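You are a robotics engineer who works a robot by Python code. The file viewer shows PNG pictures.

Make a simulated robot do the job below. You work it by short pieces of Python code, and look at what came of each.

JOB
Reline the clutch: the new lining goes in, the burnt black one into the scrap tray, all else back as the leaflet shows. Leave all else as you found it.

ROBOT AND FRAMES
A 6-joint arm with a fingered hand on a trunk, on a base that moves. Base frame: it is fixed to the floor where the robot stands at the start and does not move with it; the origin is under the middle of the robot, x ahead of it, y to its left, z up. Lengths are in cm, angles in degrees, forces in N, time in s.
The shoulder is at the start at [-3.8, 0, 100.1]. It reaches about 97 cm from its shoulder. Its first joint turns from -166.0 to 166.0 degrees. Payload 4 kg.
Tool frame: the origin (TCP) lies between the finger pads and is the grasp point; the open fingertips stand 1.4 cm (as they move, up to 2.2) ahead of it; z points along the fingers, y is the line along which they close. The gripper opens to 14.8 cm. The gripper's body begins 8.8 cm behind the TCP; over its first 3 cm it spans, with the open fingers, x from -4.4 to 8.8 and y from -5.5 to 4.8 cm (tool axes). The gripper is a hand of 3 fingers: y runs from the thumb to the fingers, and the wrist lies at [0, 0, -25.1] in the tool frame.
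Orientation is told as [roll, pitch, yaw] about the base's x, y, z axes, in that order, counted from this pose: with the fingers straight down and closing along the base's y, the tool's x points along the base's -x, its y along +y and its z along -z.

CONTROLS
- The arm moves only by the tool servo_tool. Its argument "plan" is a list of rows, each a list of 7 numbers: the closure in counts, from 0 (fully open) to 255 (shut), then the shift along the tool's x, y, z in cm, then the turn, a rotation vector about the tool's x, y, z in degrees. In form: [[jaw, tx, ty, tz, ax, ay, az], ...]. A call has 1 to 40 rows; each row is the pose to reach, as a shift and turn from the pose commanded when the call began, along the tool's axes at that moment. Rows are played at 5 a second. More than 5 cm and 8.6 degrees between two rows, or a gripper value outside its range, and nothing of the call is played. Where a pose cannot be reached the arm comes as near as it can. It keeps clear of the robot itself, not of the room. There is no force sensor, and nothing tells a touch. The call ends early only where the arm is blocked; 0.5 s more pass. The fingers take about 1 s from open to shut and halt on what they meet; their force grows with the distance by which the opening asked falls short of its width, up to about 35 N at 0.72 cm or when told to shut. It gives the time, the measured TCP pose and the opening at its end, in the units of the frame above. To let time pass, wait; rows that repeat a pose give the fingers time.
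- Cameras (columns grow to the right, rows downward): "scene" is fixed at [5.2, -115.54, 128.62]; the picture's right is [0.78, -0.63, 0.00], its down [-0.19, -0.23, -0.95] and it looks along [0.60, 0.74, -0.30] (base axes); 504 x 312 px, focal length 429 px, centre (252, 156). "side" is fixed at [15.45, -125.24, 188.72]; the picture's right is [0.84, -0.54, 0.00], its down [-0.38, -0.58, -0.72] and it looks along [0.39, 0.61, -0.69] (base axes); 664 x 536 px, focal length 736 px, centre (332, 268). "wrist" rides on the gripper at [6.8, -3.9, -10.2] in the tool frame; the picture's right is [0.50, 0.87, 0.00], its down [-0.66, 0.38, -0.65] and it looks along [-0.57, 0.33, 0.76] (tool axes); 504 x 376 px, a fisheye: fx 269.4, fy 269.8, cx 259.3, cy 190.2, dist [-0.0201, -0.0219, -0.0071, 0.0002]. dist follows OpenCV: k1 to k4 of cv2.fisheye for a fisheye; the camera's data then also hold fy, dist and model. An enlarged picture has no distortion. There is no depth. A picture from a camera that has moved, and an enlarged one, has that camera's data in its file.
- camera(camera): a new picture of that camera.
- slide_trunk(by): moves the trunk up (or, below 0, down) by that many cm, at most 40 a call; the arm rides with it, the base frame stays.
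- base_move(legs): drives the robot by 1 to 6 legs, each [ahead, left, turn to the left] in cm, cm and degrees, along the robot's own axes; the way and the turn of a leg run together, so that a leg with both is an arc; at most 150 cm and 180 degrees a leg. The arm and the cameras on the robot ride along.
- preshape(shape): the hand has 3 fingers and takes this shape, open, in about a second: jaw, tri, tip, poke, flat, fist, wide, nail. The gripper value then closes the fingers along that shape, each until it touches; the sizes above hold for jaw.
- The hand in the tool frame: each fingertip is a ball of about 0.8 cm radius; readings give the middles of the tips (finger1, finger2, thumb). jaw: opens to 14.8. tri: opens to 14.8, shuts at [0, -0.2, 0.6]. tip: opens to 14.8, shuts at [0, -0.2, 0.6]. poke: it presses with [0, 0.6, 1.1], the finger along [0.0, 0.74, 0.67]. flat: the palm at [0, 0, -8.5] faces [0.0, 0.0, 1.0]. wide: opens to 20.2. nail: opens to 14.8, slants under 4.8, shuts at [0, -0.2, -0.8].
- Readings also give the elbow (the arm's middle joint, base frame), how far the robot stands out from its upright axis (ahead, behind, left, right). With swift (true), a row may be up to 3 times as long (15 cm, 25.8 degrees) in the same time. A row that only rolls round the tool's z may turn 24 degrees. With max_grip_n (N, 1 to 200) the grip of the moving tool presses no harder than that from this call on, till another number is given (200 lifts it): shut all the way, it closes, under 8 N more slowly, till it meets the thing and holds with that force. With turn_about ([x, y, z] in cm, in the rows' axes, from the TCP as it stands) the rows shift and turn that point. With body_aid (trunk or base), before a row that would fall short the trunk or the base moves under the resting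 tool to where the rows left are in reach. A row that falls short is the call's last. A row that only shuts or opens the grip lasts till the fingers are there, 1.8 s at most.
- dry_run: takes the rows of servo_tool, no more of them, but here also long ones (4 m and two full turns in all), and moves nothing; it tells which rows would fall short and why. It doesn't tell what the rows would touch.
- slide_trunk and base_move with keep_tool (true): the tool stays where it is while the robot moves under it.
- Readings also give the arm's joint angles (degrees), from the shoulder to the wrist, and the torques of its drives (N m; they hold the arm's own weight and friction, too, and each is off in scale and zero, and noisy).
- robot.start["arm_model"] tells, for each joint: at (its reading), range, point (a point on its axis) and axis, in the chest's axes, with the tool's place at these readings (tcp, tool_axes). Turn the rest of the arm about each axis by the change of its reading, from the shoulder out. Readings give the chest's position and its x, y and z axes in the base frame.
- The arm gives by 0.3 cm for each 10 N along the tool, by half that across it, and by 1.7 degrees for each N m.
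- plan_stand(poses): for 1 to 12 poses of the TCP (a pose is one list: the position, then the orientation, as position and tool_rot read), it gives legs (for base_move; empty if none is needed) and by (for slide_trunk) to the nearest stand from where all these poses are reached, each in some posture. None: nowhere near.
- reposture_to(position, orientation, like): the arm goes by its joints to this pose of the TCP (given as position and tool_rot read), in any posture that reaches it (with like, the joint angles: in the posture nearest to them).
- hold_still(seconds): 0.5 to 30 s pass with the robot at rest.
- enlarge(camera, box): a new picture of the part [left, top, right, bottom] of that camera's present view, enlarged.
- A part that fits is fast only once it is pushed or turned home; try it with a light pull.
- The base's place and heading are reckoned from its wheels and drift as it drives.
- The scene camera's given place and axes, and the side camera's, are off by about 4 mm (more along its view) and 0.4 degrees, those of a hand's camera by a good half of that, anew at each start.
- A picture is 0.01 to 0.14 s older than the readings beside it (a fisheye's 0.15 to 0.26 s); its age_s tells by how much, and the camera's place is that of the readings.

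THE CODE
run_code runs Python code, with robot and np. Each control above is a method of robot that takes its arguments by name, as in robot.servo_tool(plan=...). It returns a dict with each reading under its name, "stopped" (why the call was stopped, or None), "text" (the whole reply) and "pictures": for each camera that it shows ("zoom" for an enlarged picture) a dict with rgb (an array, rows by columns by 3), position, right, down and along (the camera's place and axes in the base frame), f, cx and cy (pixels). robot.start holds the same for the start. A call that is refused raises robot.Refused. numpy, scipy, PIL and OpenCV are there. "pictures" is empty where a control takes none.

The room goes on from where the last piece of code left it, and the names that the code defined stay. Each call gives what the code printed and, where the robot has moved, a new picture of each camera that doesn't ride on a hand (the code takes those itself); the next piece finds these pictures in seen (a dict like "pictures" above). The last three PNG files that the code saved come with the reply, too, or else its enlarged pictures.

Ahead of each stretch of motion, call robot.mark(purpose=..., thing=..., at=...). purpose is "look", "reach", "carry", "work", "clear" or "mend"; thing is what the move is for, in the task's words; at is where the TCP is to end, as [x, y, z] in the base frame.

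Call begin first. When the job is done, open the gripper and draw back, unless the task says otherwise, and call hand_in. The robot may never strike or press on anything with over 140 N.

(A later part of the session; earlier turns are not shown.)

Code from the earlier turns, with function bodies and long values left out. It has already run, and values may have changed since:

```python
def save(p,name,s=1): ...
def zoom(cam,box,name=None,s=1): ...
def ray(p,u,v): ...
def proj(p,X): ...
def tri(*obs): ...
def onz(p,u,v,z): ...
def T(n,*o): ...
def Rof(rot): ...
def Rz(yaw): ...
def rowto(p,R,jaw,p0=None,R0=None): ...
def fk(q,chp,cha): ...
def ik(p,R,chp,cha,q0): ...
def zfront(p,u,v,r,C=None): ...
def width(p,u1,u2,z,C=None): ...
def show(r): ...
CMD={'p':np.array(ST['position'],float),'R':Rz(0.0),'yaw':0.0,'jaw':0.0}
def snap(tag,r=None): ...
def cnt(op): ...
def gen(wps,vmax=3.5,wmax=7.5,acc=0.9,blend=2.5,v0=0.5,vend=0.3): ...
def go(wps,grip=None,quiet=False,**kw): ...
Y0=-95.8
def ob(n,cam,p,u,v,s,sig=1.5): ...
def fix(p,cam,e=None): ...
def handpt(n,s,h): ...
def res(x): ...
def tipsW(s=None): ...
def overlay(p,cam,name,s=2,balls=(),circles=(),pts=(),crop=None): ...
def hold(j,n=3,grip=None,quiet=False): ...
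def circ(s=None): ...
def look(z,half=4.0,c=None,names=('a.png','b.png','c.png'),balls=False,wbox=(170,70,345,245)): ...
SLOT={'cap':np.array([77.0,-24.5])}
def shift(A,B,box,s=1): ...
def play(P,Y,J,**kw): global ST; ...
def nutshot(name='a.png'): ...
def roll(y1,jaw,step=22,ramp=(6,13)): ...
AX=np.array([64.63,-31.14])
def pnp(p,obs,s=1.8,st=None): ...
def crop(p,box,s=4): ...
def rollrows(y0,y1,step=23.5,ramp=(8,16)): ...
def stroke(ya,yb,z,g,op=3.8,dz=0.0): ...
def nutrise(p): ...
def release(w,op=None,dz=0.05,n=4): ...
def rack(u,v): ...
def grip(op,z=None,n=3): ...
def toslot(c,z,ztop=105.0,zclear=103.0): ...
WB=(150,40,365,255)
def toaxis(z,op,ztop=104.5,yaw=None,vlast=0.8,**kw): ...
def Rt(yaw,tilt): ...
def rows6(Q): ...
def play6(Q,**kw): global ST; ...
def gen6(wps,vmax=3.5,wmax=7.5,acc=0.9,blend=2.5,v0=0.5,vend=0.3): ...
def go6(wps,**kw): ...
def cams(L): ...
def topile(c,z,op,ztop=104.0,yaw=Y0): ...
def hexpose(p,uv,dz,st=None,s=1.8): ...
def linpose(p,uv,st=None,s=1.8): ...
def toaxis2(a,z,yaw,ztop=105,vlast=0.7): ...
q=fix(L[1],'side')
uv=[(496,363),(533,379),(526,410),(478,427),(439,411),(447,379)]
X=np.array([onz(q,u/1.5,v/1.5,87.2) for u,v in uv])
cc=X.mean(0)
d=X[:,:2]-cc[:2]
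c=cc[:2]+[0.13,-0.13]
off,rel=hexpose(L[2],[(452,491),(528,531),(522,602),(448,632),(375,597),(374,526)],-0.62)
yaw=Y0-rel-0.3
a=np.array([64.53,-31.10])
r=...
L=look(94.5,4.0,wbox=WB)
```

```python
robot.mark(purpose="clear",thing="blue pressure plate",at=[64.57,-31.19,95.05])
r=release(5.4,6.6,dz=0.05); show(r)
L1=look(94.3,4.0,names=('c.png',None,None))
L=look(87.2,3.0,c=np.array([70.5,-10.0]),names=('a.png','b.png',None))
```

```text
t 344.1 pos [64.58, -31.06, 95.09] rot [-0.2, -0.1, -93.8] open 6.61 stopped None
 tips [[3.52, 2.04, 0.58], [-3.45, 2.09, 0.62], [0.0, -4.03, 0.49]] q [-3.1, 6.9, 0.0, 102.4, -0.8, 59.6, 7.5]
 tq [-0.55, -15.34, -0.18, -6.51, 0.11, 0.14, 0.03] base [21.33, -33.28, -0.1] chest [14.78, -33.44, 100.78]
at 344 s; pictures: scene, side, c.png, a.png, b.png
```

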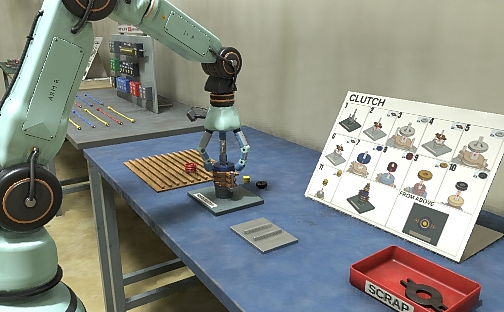

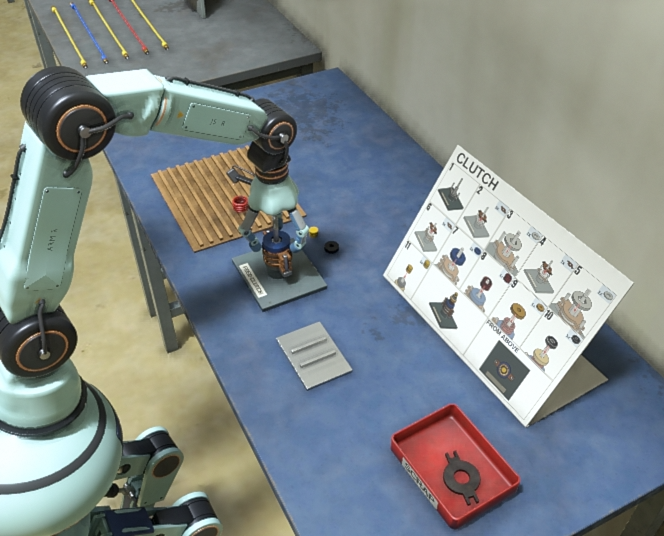

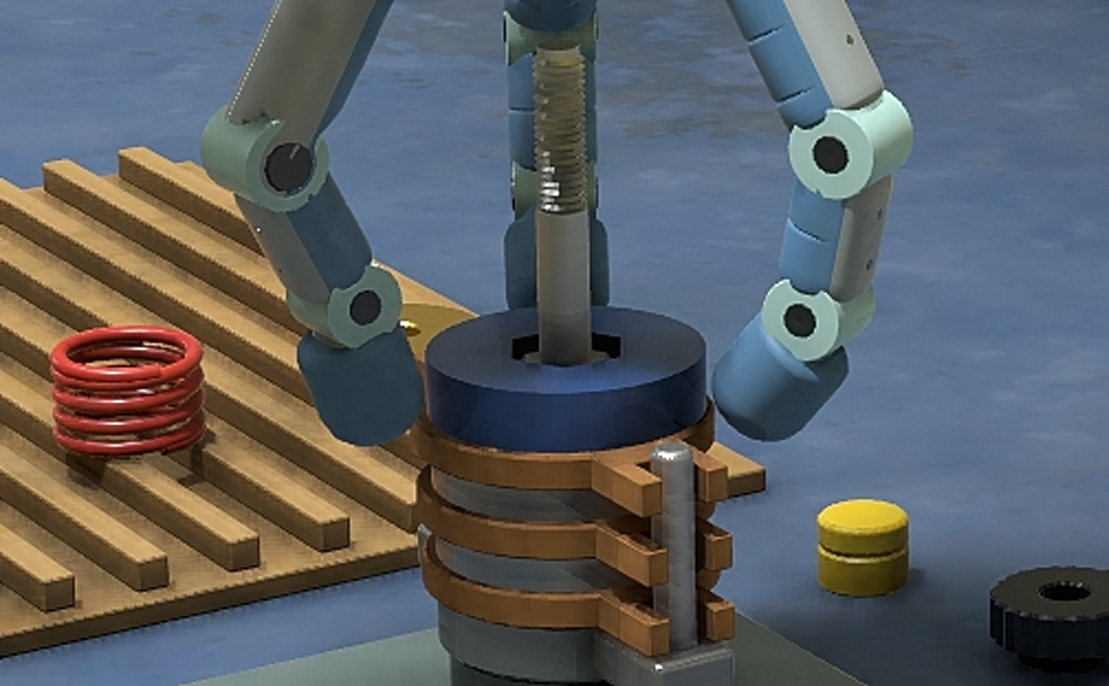

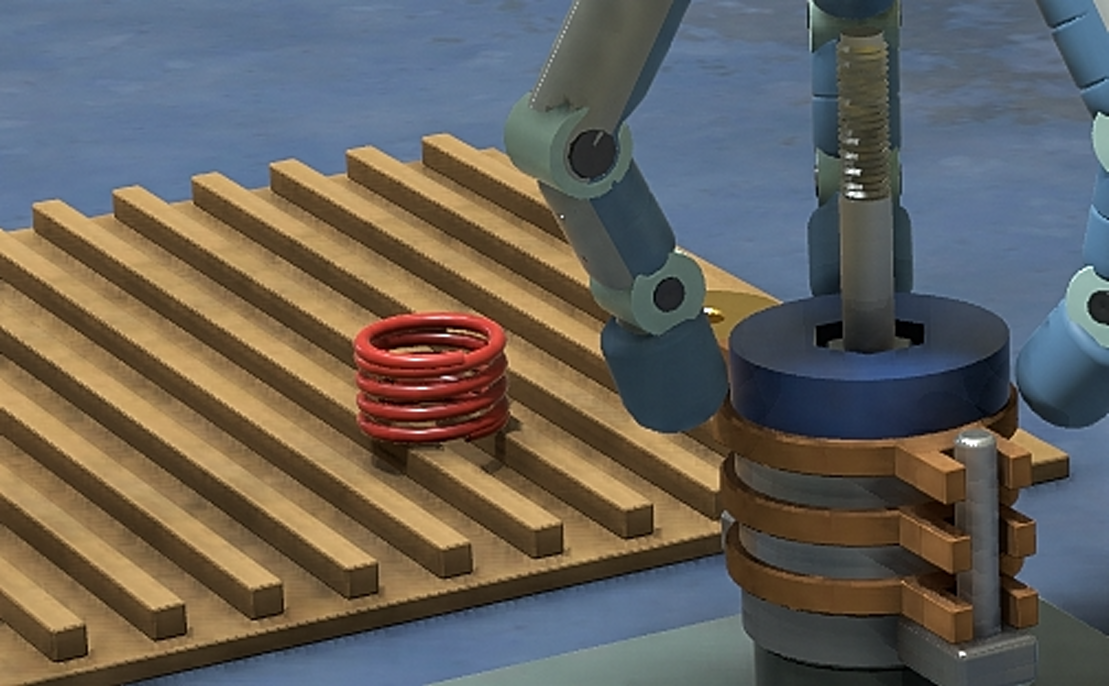

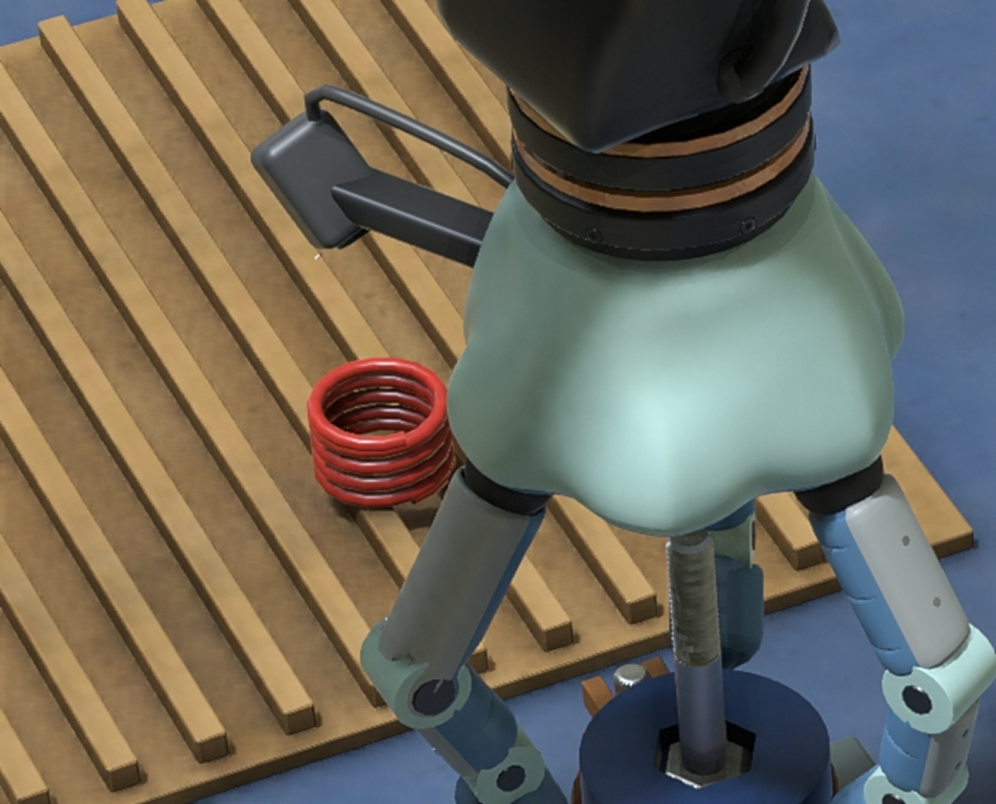

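```python
cc=onz(fix(L[1],'side'),378/1.5,404/1.5,87.96); print(cc,onz(fix(L[0],'scene'),430.5/2.2,343/2.2,87.96))
c=cc[:2]+[0.08,-0.13]
assert np.linalg.norm(c-SLOT['spring'])<0.5
robot.mark(purpose="reach",thing="spring",at=[*c,87.95])
d=(c-AX)/np.linalg.norm(c-AX); p=CMD['p']; j=cnt(4.6)
r=go([((*p[:2],98.1),None,None),((*p[:2],105),None,None),((*(AX+7*d),105),Y0,cnt(5.5)),((*c,95),Y0,j),((*c,89.5),Y0,j),((*c,87.95),Y0,j,0.8)],blend=4)
r=grip(2.75); show(r); print(circ())
robot.mark(purpose="carry",thing="spring",at=[*AX,96.45])
r=go([((*c,89.1),None,None,0.5)])
L=look(88.2,4.0,c=c,wbox=WB)
```

```text
[67.593 -9.233 87.96 ] [67.565 -9.315 87.96 ]
rows 20 cmd [67.673 -9.363 87.95 ] -95.8 175.74324324324326
t 348.4 pos [67.68, -9.29, 88.0] rot [-0.1, 0.1, -95.7] open 4.58 stopped None
 tips [[2.7, 1.63, 0.66], [-2.64, 1.58, 0.44], [-0.05, -3.09, 0.6]] q [-27.4, 24.5, 0.0, 88.5, -6.1, 57.1, 36.0]
 tq [-2.2, -21.02, 0.29, -6.68, 0.07, 0.06, 0.05] base [21.32, -33.28, -0.1] chest [14.79, -33.44, 100.78]
t 349.8 pos [67.66, -9.29, 88.02] rot [-0.1, 0.1, -95.7] open 3.52 stopped None
 tips [[2.04, 1.12, 0.46], [-2.0, 1.23, 0.6], [-0.01, -2.33, 0.51]] q [-27.4, 24.4, 0.0, 88.5, -6.1, 57.1, 36.0]
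 tq [-2.1, -20.5, -0.57, -6.89, 0.04, 0.16, -0.01] base [21.32, -33.28, -0.1] chest [14.78, -33.44, 100.78]
(array([-0.01,  0.01]), np.float64(3.07), array([67.66, -9.3 , 87.5 ]))
rows 3 cmd [67.673 -9.363 89.1  ] -95.8 207.61824324324326
t 350.7 pos [67.51, -9.01, 89.21] rot [-0.1, 0.2, -95.6] open 3.52 stopped None
 tips [[2.04, 1.12, 0.46], [-2.0, 1.23, 0.6], [-0.01, -2.33, 0.51]] q [-27.6, 23.6, 0.0, 88.1, -6.0, 58.4, 36.1]
 tq [-2.27, -20.0, 0.16, -7.03, 0.11, 0.18, 0.02] base [21.32, -33.28, -0.1] chest [14.77, -33.44, 100.78]
at 351 s; pictures: scene, side, a.png, b.png, c.png
```

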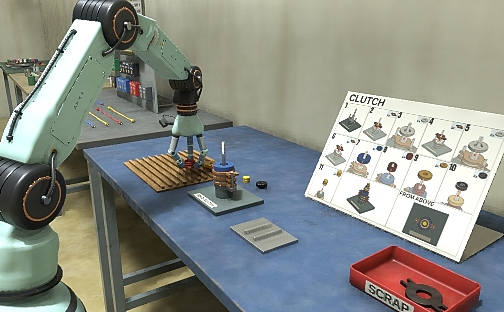

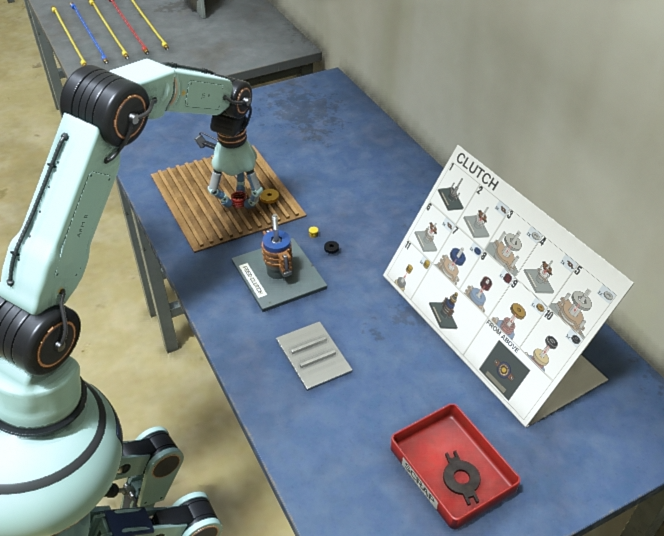

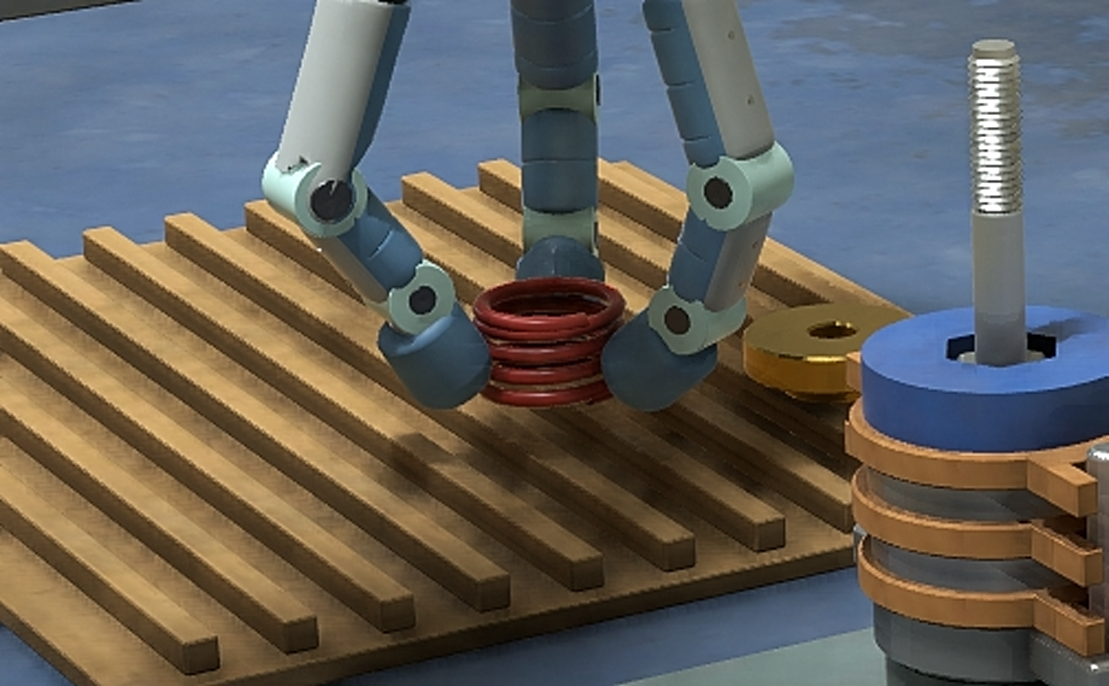

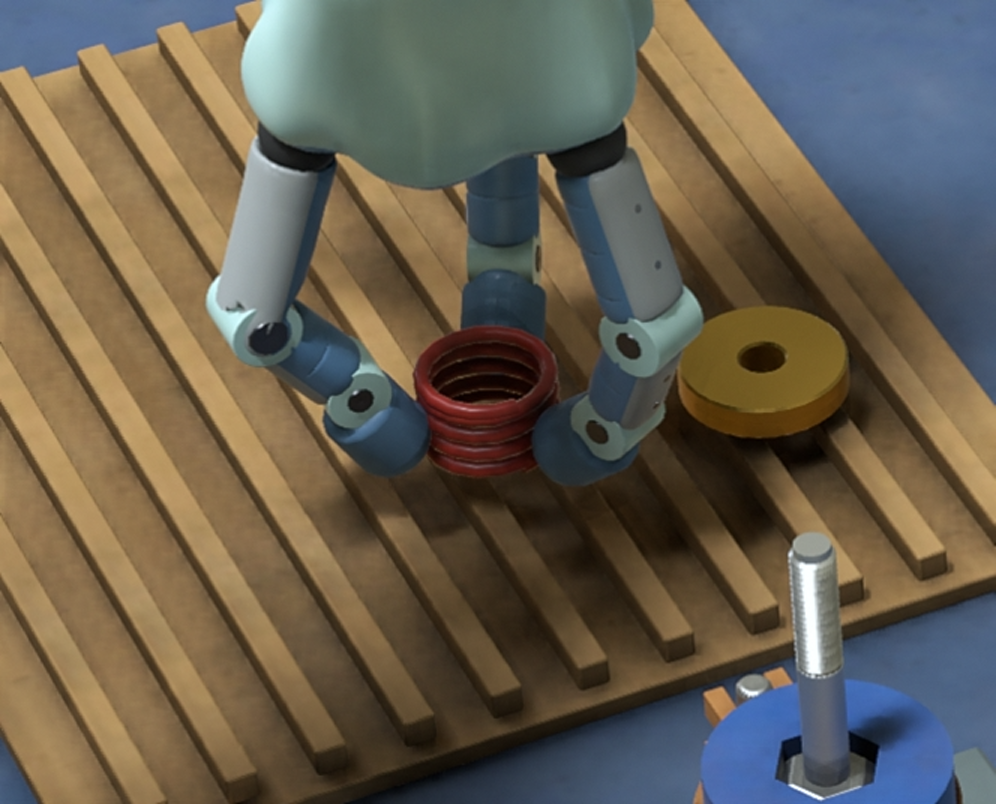

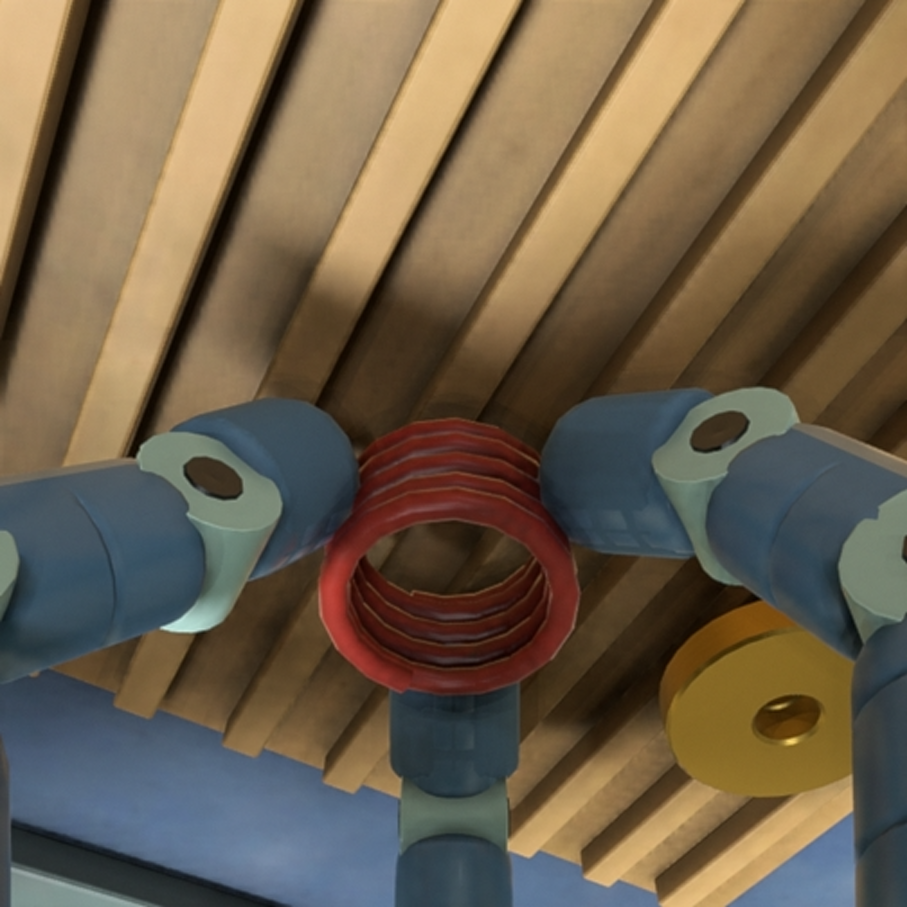

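```python
W=tri((fix(L[0],'scene'),833/2.2,329/2.2),(fix(L[1],'side'),762.5/1.5,356/1.5),(fix(L[2],'wrist'),788/1.8,721/1.8)); print(W)
a=np.array([64.60,-31.15])
r=toaxis2(a,97.0,Y0,ztop=105.3)
L=look(96.0,4.0,wbox=WB)
```

```text
(array([ 74.327, -10.292,  87.516]), [0.06, 0.03, 0.07])
rows 19 cmd [ 64.6  -31.15  97.  ] -95.8 207.61824324324326
t 355.0 pos [64.59, -31.05, 96.97] rot [-0.1, 0.1, -95.7] open 3.53 stopped None
 tips [[1.84, 1.15, 0.4], [-2.01, 1.15, 0.47], [-0.01, -2.33, 0.51]] q [-3.1, 5.7, 0.0, 100.7, -0.6, 62.4, 9.1]
 tq [-1.1, -15.99, -0.53, -6.79, 0.0, 0.08, 0.1] base [21.33, -33.28, -0.1] chest [14.78, -33.44, 100.78]
at 355 s; pictures: scene, side, a.png, b.png, c.png
```

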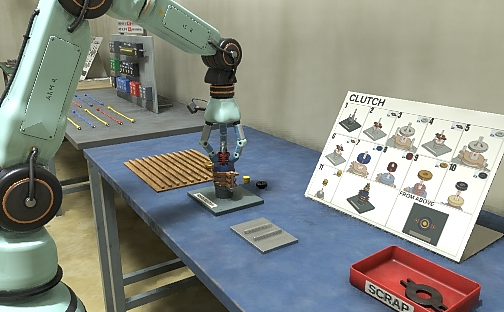

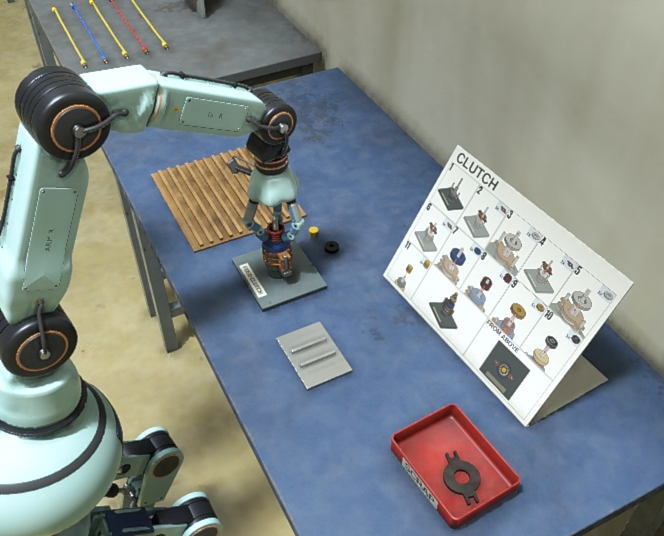

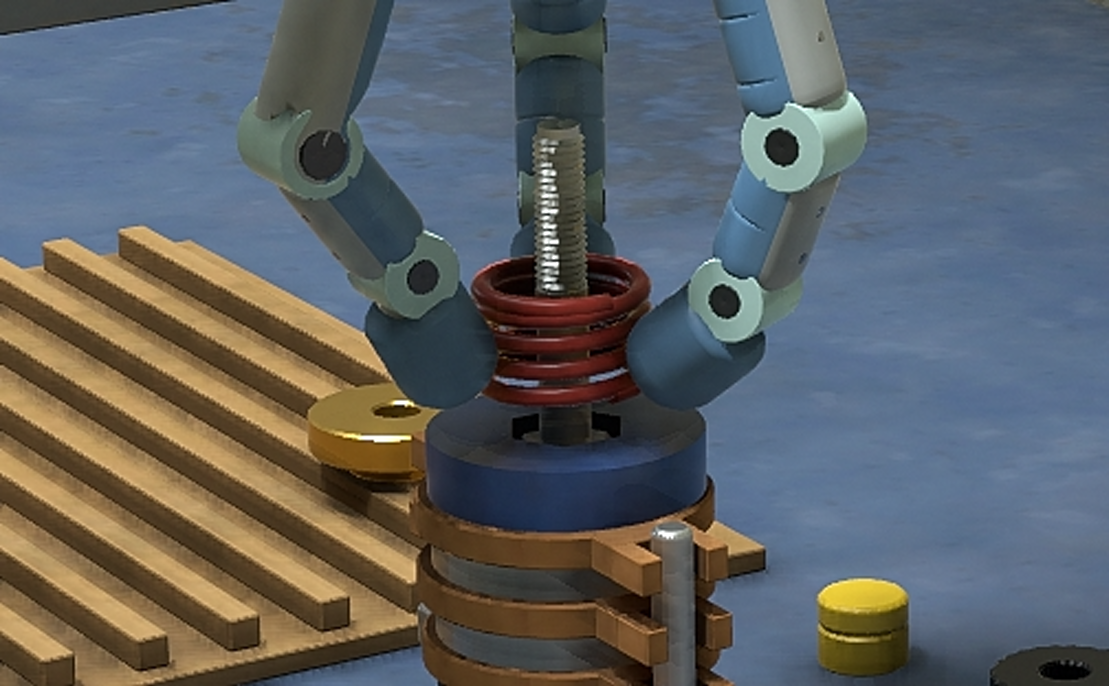

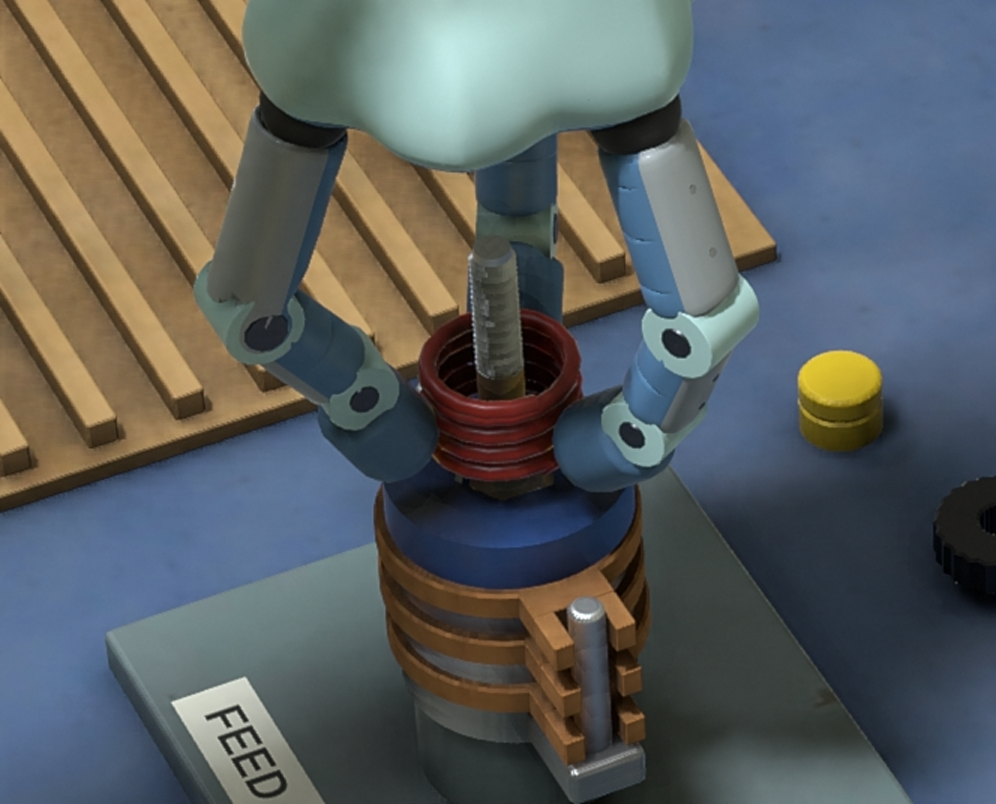

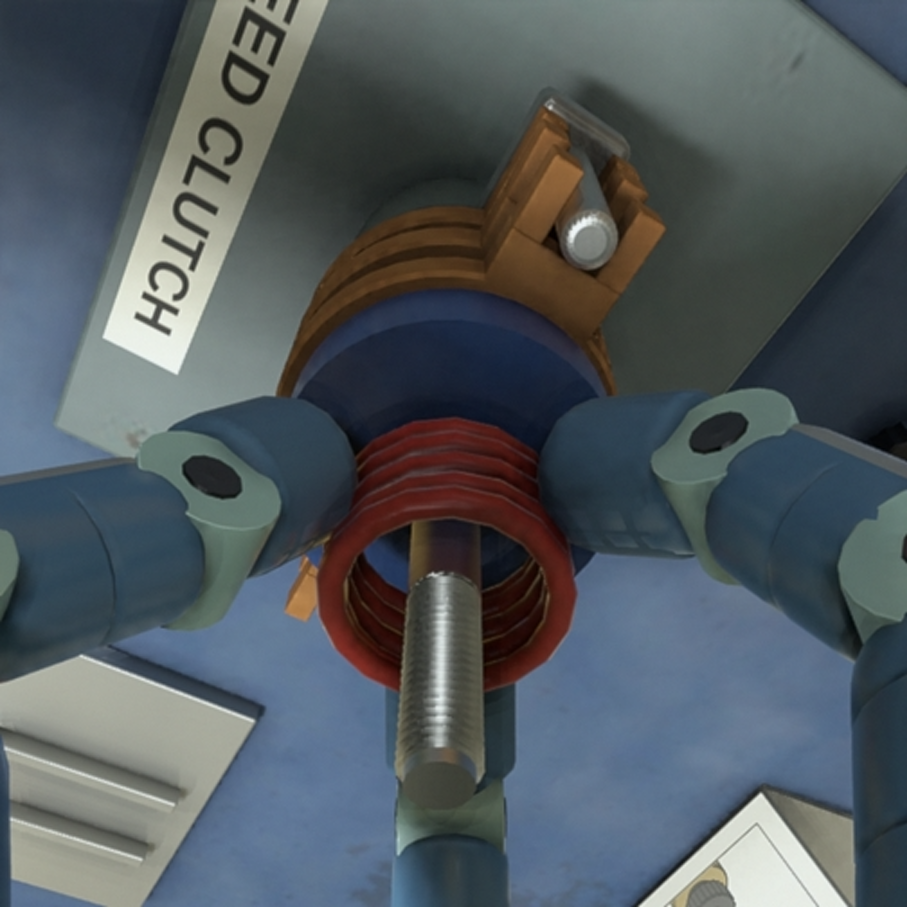

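```python
r=go([((64.58,-31.16,96.46),None,None,0.3)],vend=0.12)
robot.mark(purpose="clear",thing="spring",at=[64.58,-31.16,96.5])
r=release(3.46,4.6,dz=0.05); show(r)
L=look(96.0,4.0,wbox=WB)
```

```text
rows 2 cmd [ 64.58 -31.16  96.46] -95.8 207.61824324324326
t 355.7 pos [64.57, -31.09, 96.58] rot [-0.1, 0.1, -95.7] open 3.53 stopped None
 tips [[1.84, 1.15, 0.4], [-2.01, 1.15, 0.47], [-0.01, -2.33, 0.51]] q [-3.1, 5.9, 0.0, 101.3, -0.6, 61.6, 9.1]
 tq [-0.8, -15.95, -0.24, -6.95, 0.01, 0.08, 0.08] base [21.33, -33.28, -0.1] chest [14.79, -33.44, 100.78]
t 357.4 pos [64.57, -31.08, 96.59] rot [-0.1, 0.1, -95.7] open 4.48 stopped None
 tips [[2.64, 1.49, 0.65], [-2.7, 1.43, 0.56], [0.04, -3.12, 0.56]] q [-3.1, 5.9, 0.0, 101.3, -0.6, 61.6, 9.1]
 tq [-0.33, -15.31, -0.34, -7.22, 0.08, 0.14, 0.05] base [21.33, -33.28, -0.1] chest [14.78, -33.44, 100.78]
at 357 s; pictures: scene, side, a.png, b.png, c.png
```

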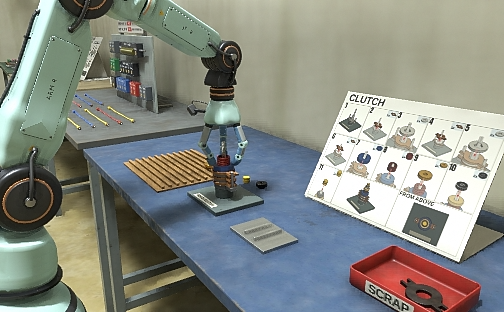

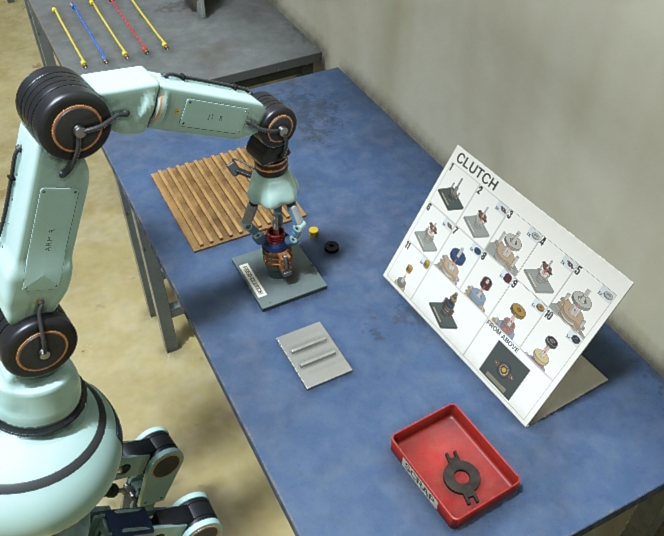

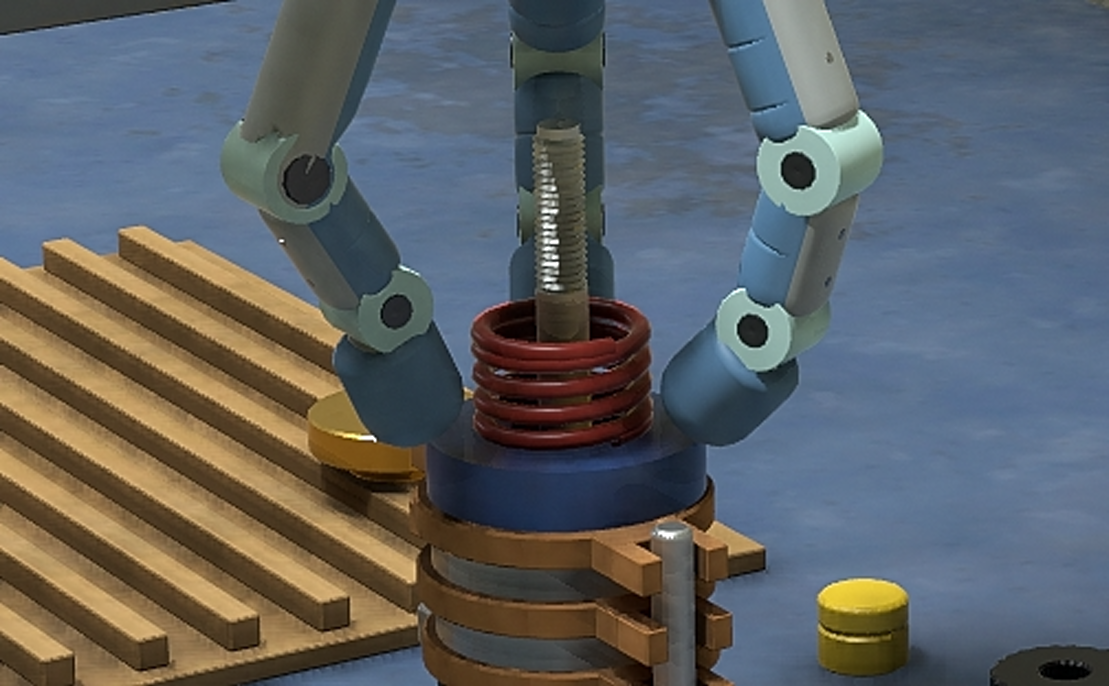

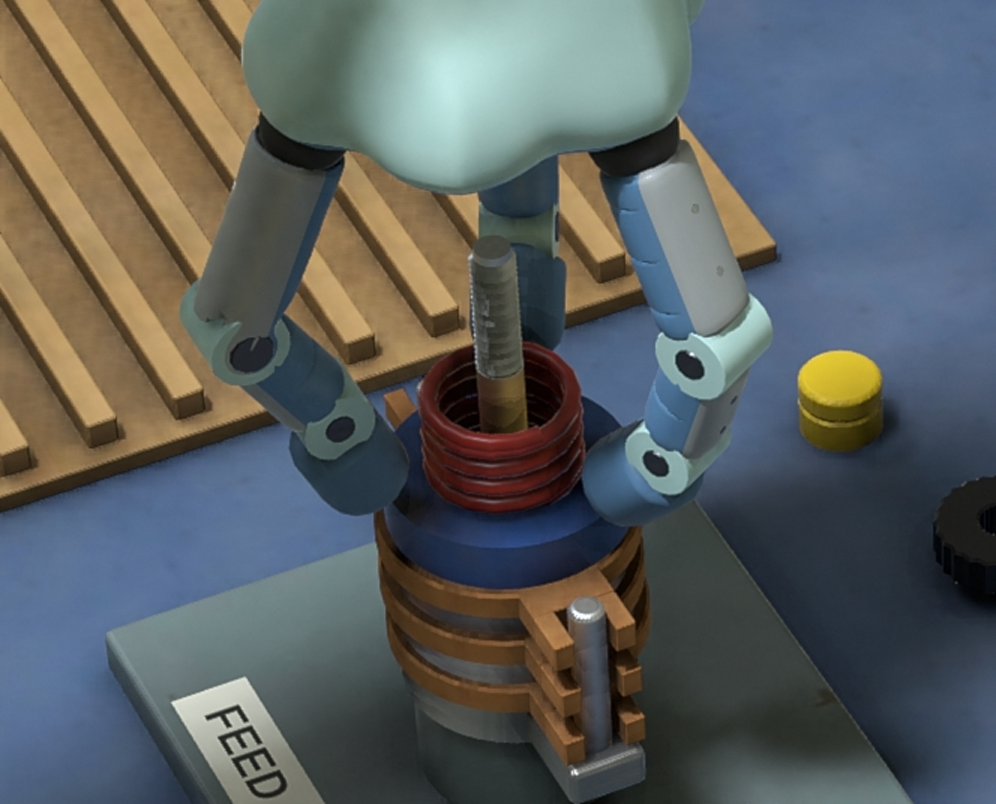

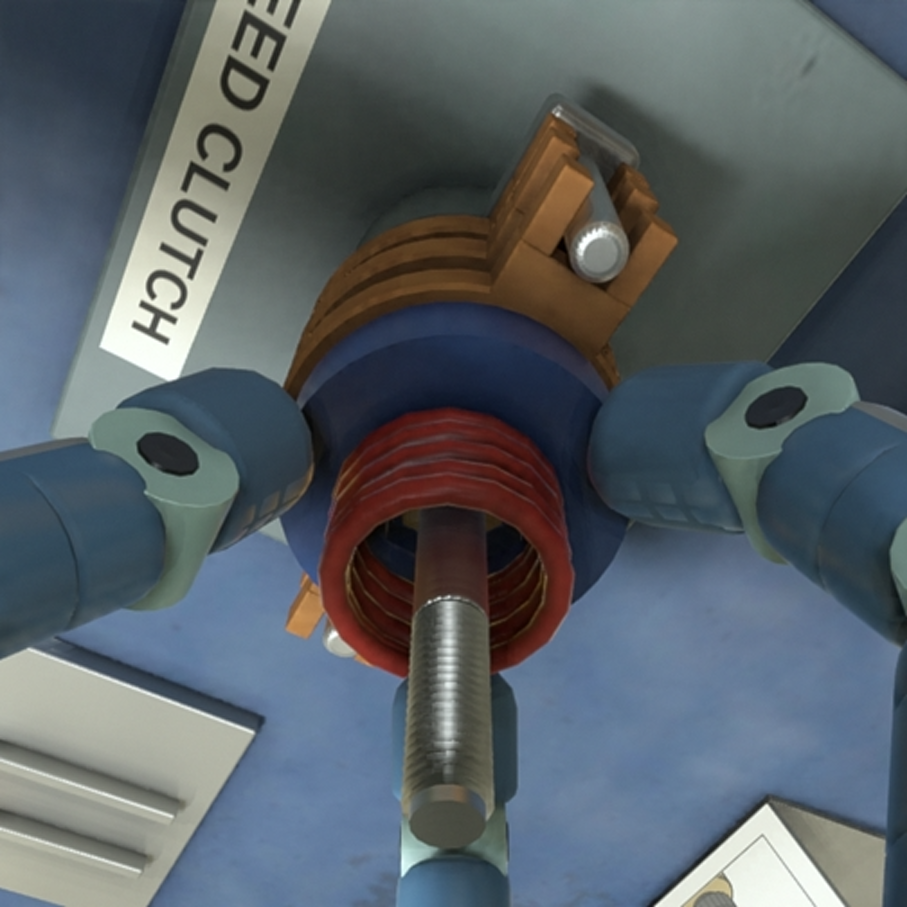

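```python
c=np.array([74.36,-10.42])
robot.mark(purpose="reach",thing="brass washer",at=[*c,87.75])
r=topile(c,87.76,5.3)
r=grip(3.6); show(r); print(circ())
L=look(87.2,4.0,c=c,wbox=WB)
```

```text
rows 20 cmd [ 74.36 -10.42  87.76] -95.8 163.68243243243242
t 361.7 pos [74.37, -10.33, 87.89] rot [0.0, 0.1, -95.7] open 5.22 stopped None
 tips [[2.91, 1.67, 0.58], [-3.06, 1.71, 0.58], [-0.08, -3.35, 0.63]] q [-23.4, 32.8, 0.0, 72.8, -4.9, 64.0, 31.0]
 tq [-2.73, -20.64, -0.14, -5.86, 0.03, 0.04, 0.02] base [21.33, -33.28, -0.1] chest [14.77, -33.45, 100.79]
t 362.8 pos [74.36, -10.29, 87.88] rot [-0.1, 0.1, -95.7] open 4.14 stopped None
 tips [[2.21, 1.2, 0.49], [-2.24, 1.27, 0.38], [-0.03, -2.59, 0.49]] q [-23.4, 32.9, 0.0, 72.9, -4.9, 64.0, 31.0]
 tq [-2.21, -22.43, -0.19, -7.18, 0.03, -0.01, 0.04] base [21.32, -33.28, -0.1] chest [14.78, -33.44, 100.78]
(array([-0.03, -0.03]), np.float64(3.52), array([ 74.33, -10.32,  87.43]))
at 363 s; pictures: scene, side, a.png, b.png, c.png
```

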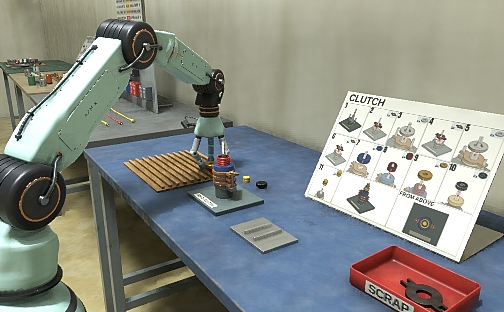

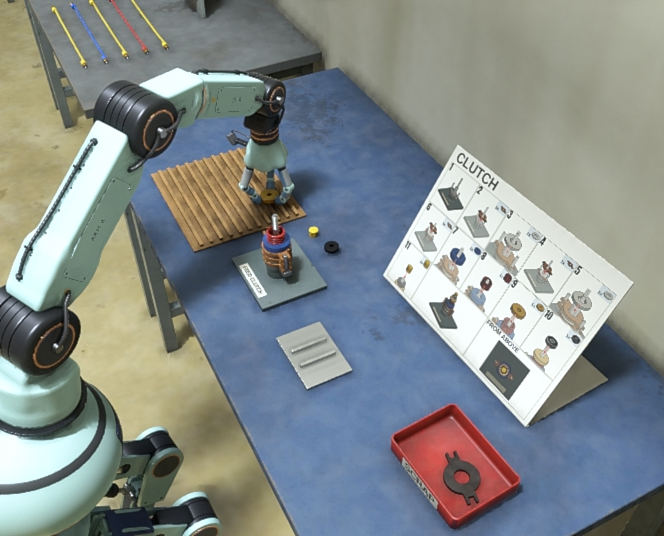

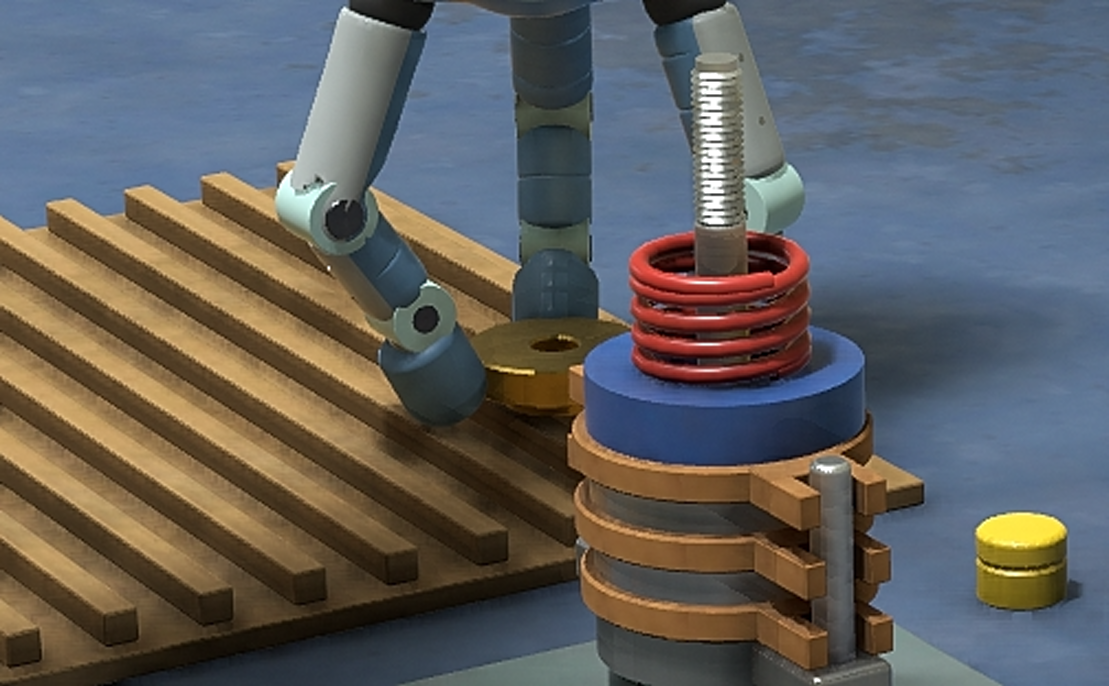

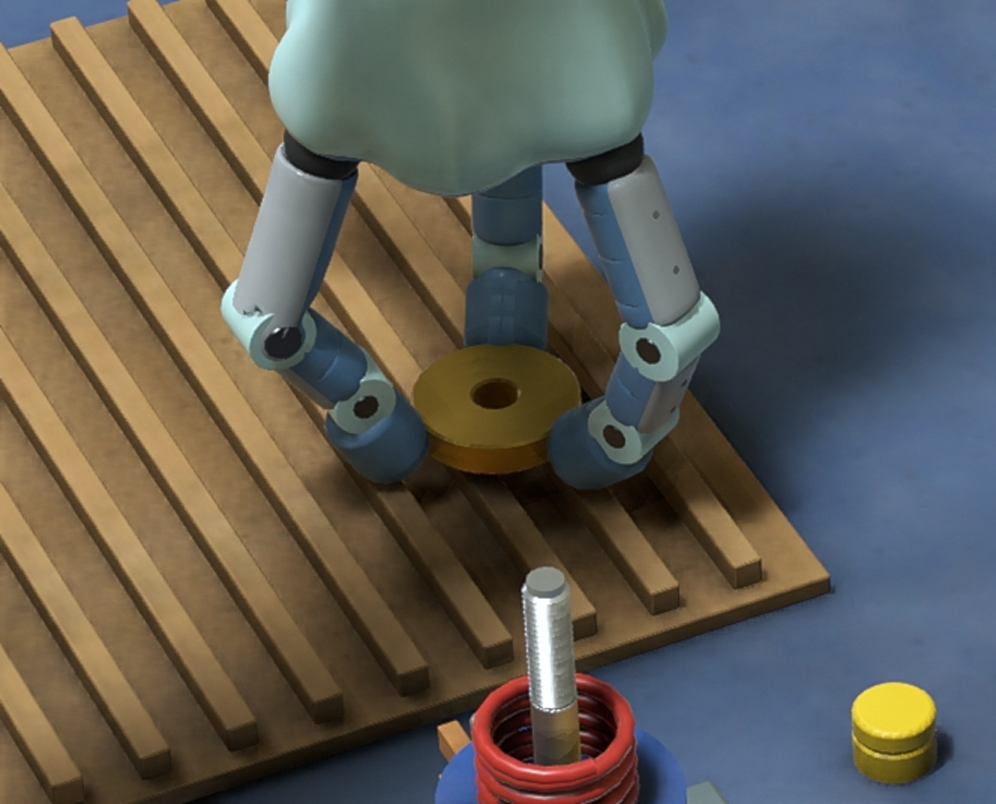

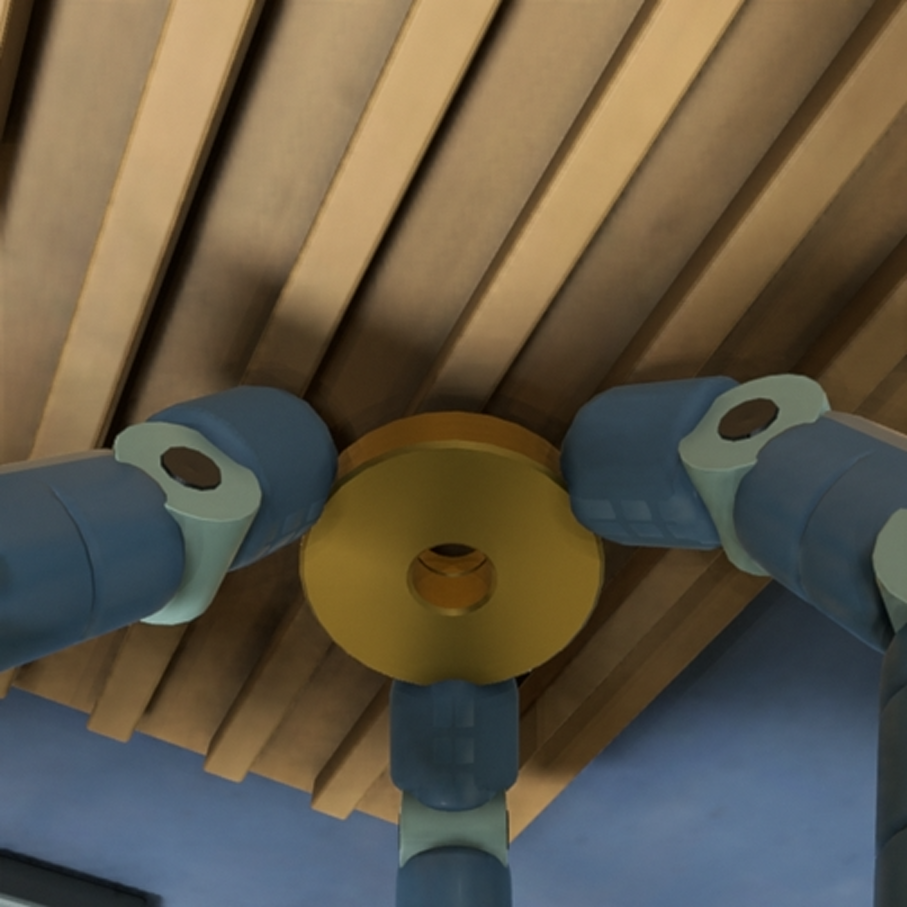

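```python
print(tri((fix(L[0],'scene'),555/2.2,344/2.2),(fix(L[1],'side'),495/1.5,394/1.5),(fix(L[2],'wrist'),452/1.8,579/1.8)))
robot.mark(purpose="carry",thing="brass washer",at=[*AX,97.9])
a=np.array([64.60,-31.13])
r=toaxis2(a,102.65,Y0,ztop=106,vlast=0.6)
L=look(101.2,4.0,wbox=WB)
```

```text
(array([ 74.337, -10.219,  87.415]), [0.03, 0.03, 0.04])
rows 20 cmd [ 64.6  -31.13 102.65] -95.8 192.972972972973
t 367.1 pos [64.61, -30.99, 102.63] rot [-0.2, 0.0, -95.7] open 4.05 stopped None
 tips [[2.19, 1.3, 0.49], [-2.21, 1.34, 0.54], [-0.03, -2.59, 0.49]] q [-3.3, 3.2, 0.0, 94.6, -0.6, 71.0, 9.2]
 tq [-0.64, -16.18, -0.54, -7.98, 0.02, 0.09, 0.06] base [21.33, -33.28, -0.1] chest [14.8, -33.44, 100.78]
at 367 s; pictures: scene, side, a.png, b.png, c.png
```

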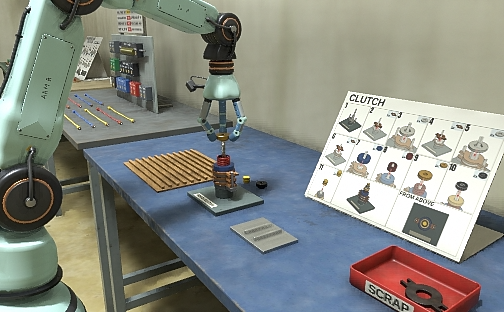

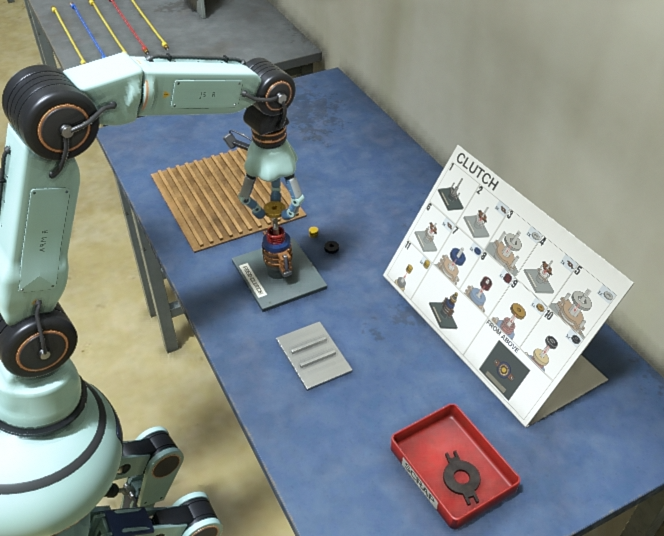

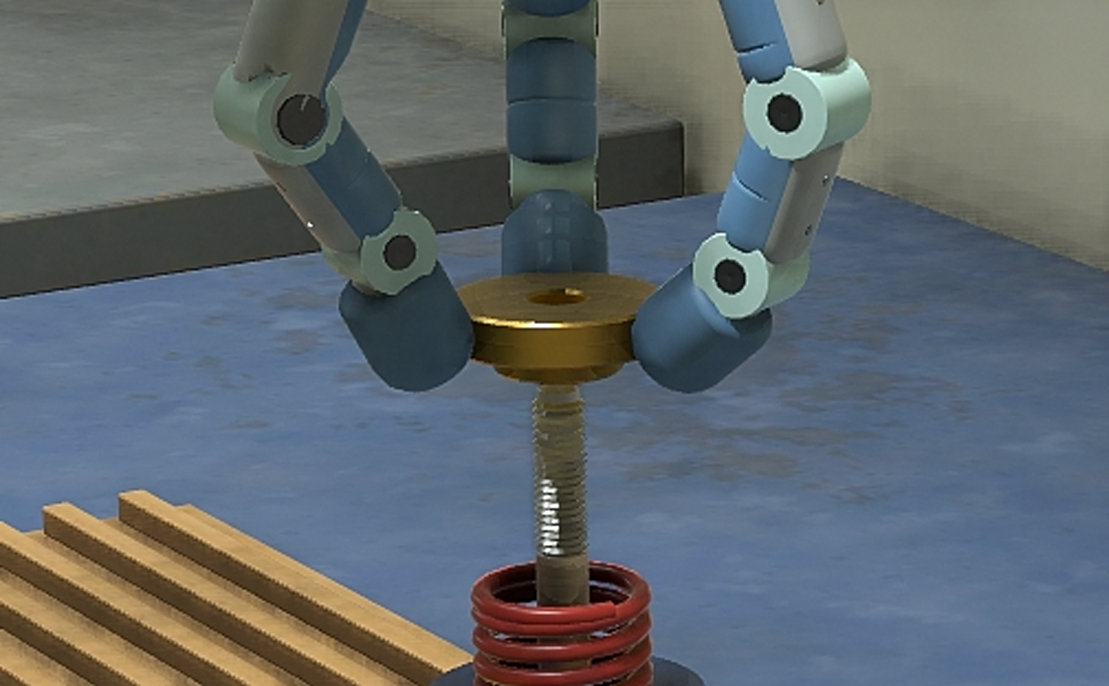

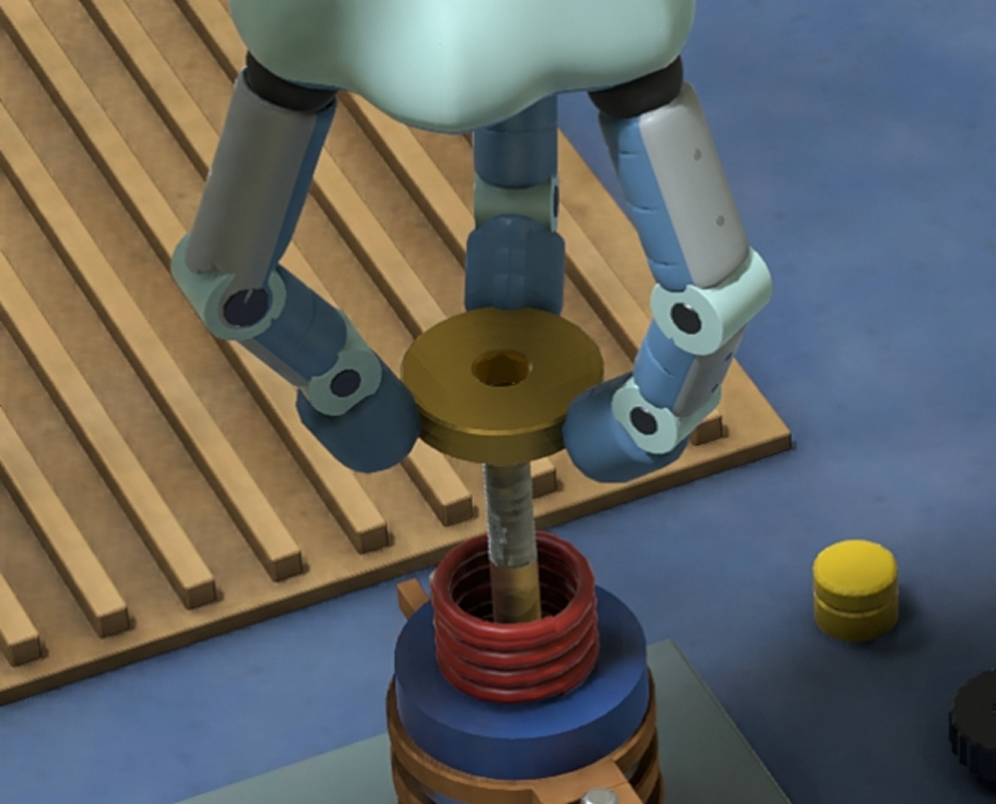

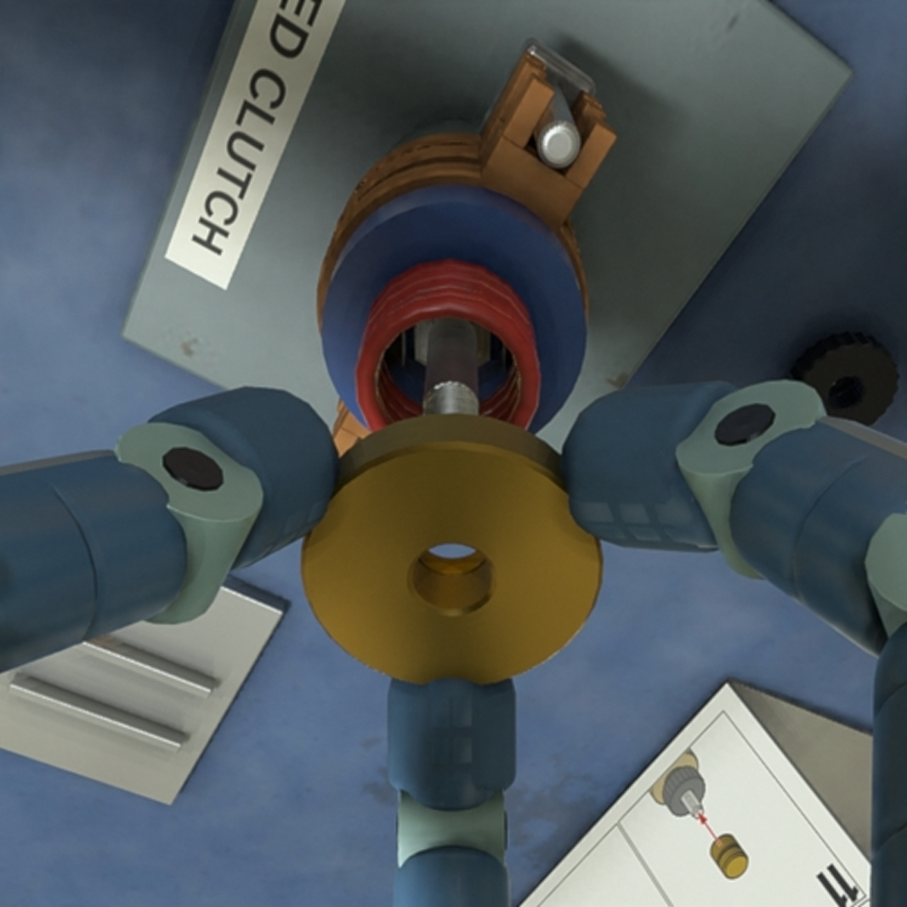

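```python
r=go([((64.58,-31.12,101.4),None,None,0.35),((64.58,-31.12,98.9),None,None,0.6)],blend=0.2,vend=0.25)
print(circ())
L=look(97.5,4.0,wbox=WB)
```

```text
rows 8 cmd [ 64.58 -31.12  98.9 ] -95.8 192.972972972973
t 369.1 pos [64.61, -30.97, 98.93] rot [-0.1, 0.1, -95.7] open 4.02 stopped None
 tips [[2.19, 1.3, 0.49], [-2.21, 1.34, 0.54], [-0.03, -2.59, 0.49]] q [-3.3, 4.6, 0.0, 99.0, -0.6, 65.2, 9.3]
 tq [-0.99, -15.69, -0.12, -7.35, 0.14, 0.07, 0.01] base [21.33, -33.28, -0.1] chest [14.78, -33.44, 100.78]
(array([-0.02, -0.02]), np.float64(3.55), array([ 64.59, -30.99,  98.42]))
at 369 s; pictures: scene, side, a.png, b.png, c.png
```

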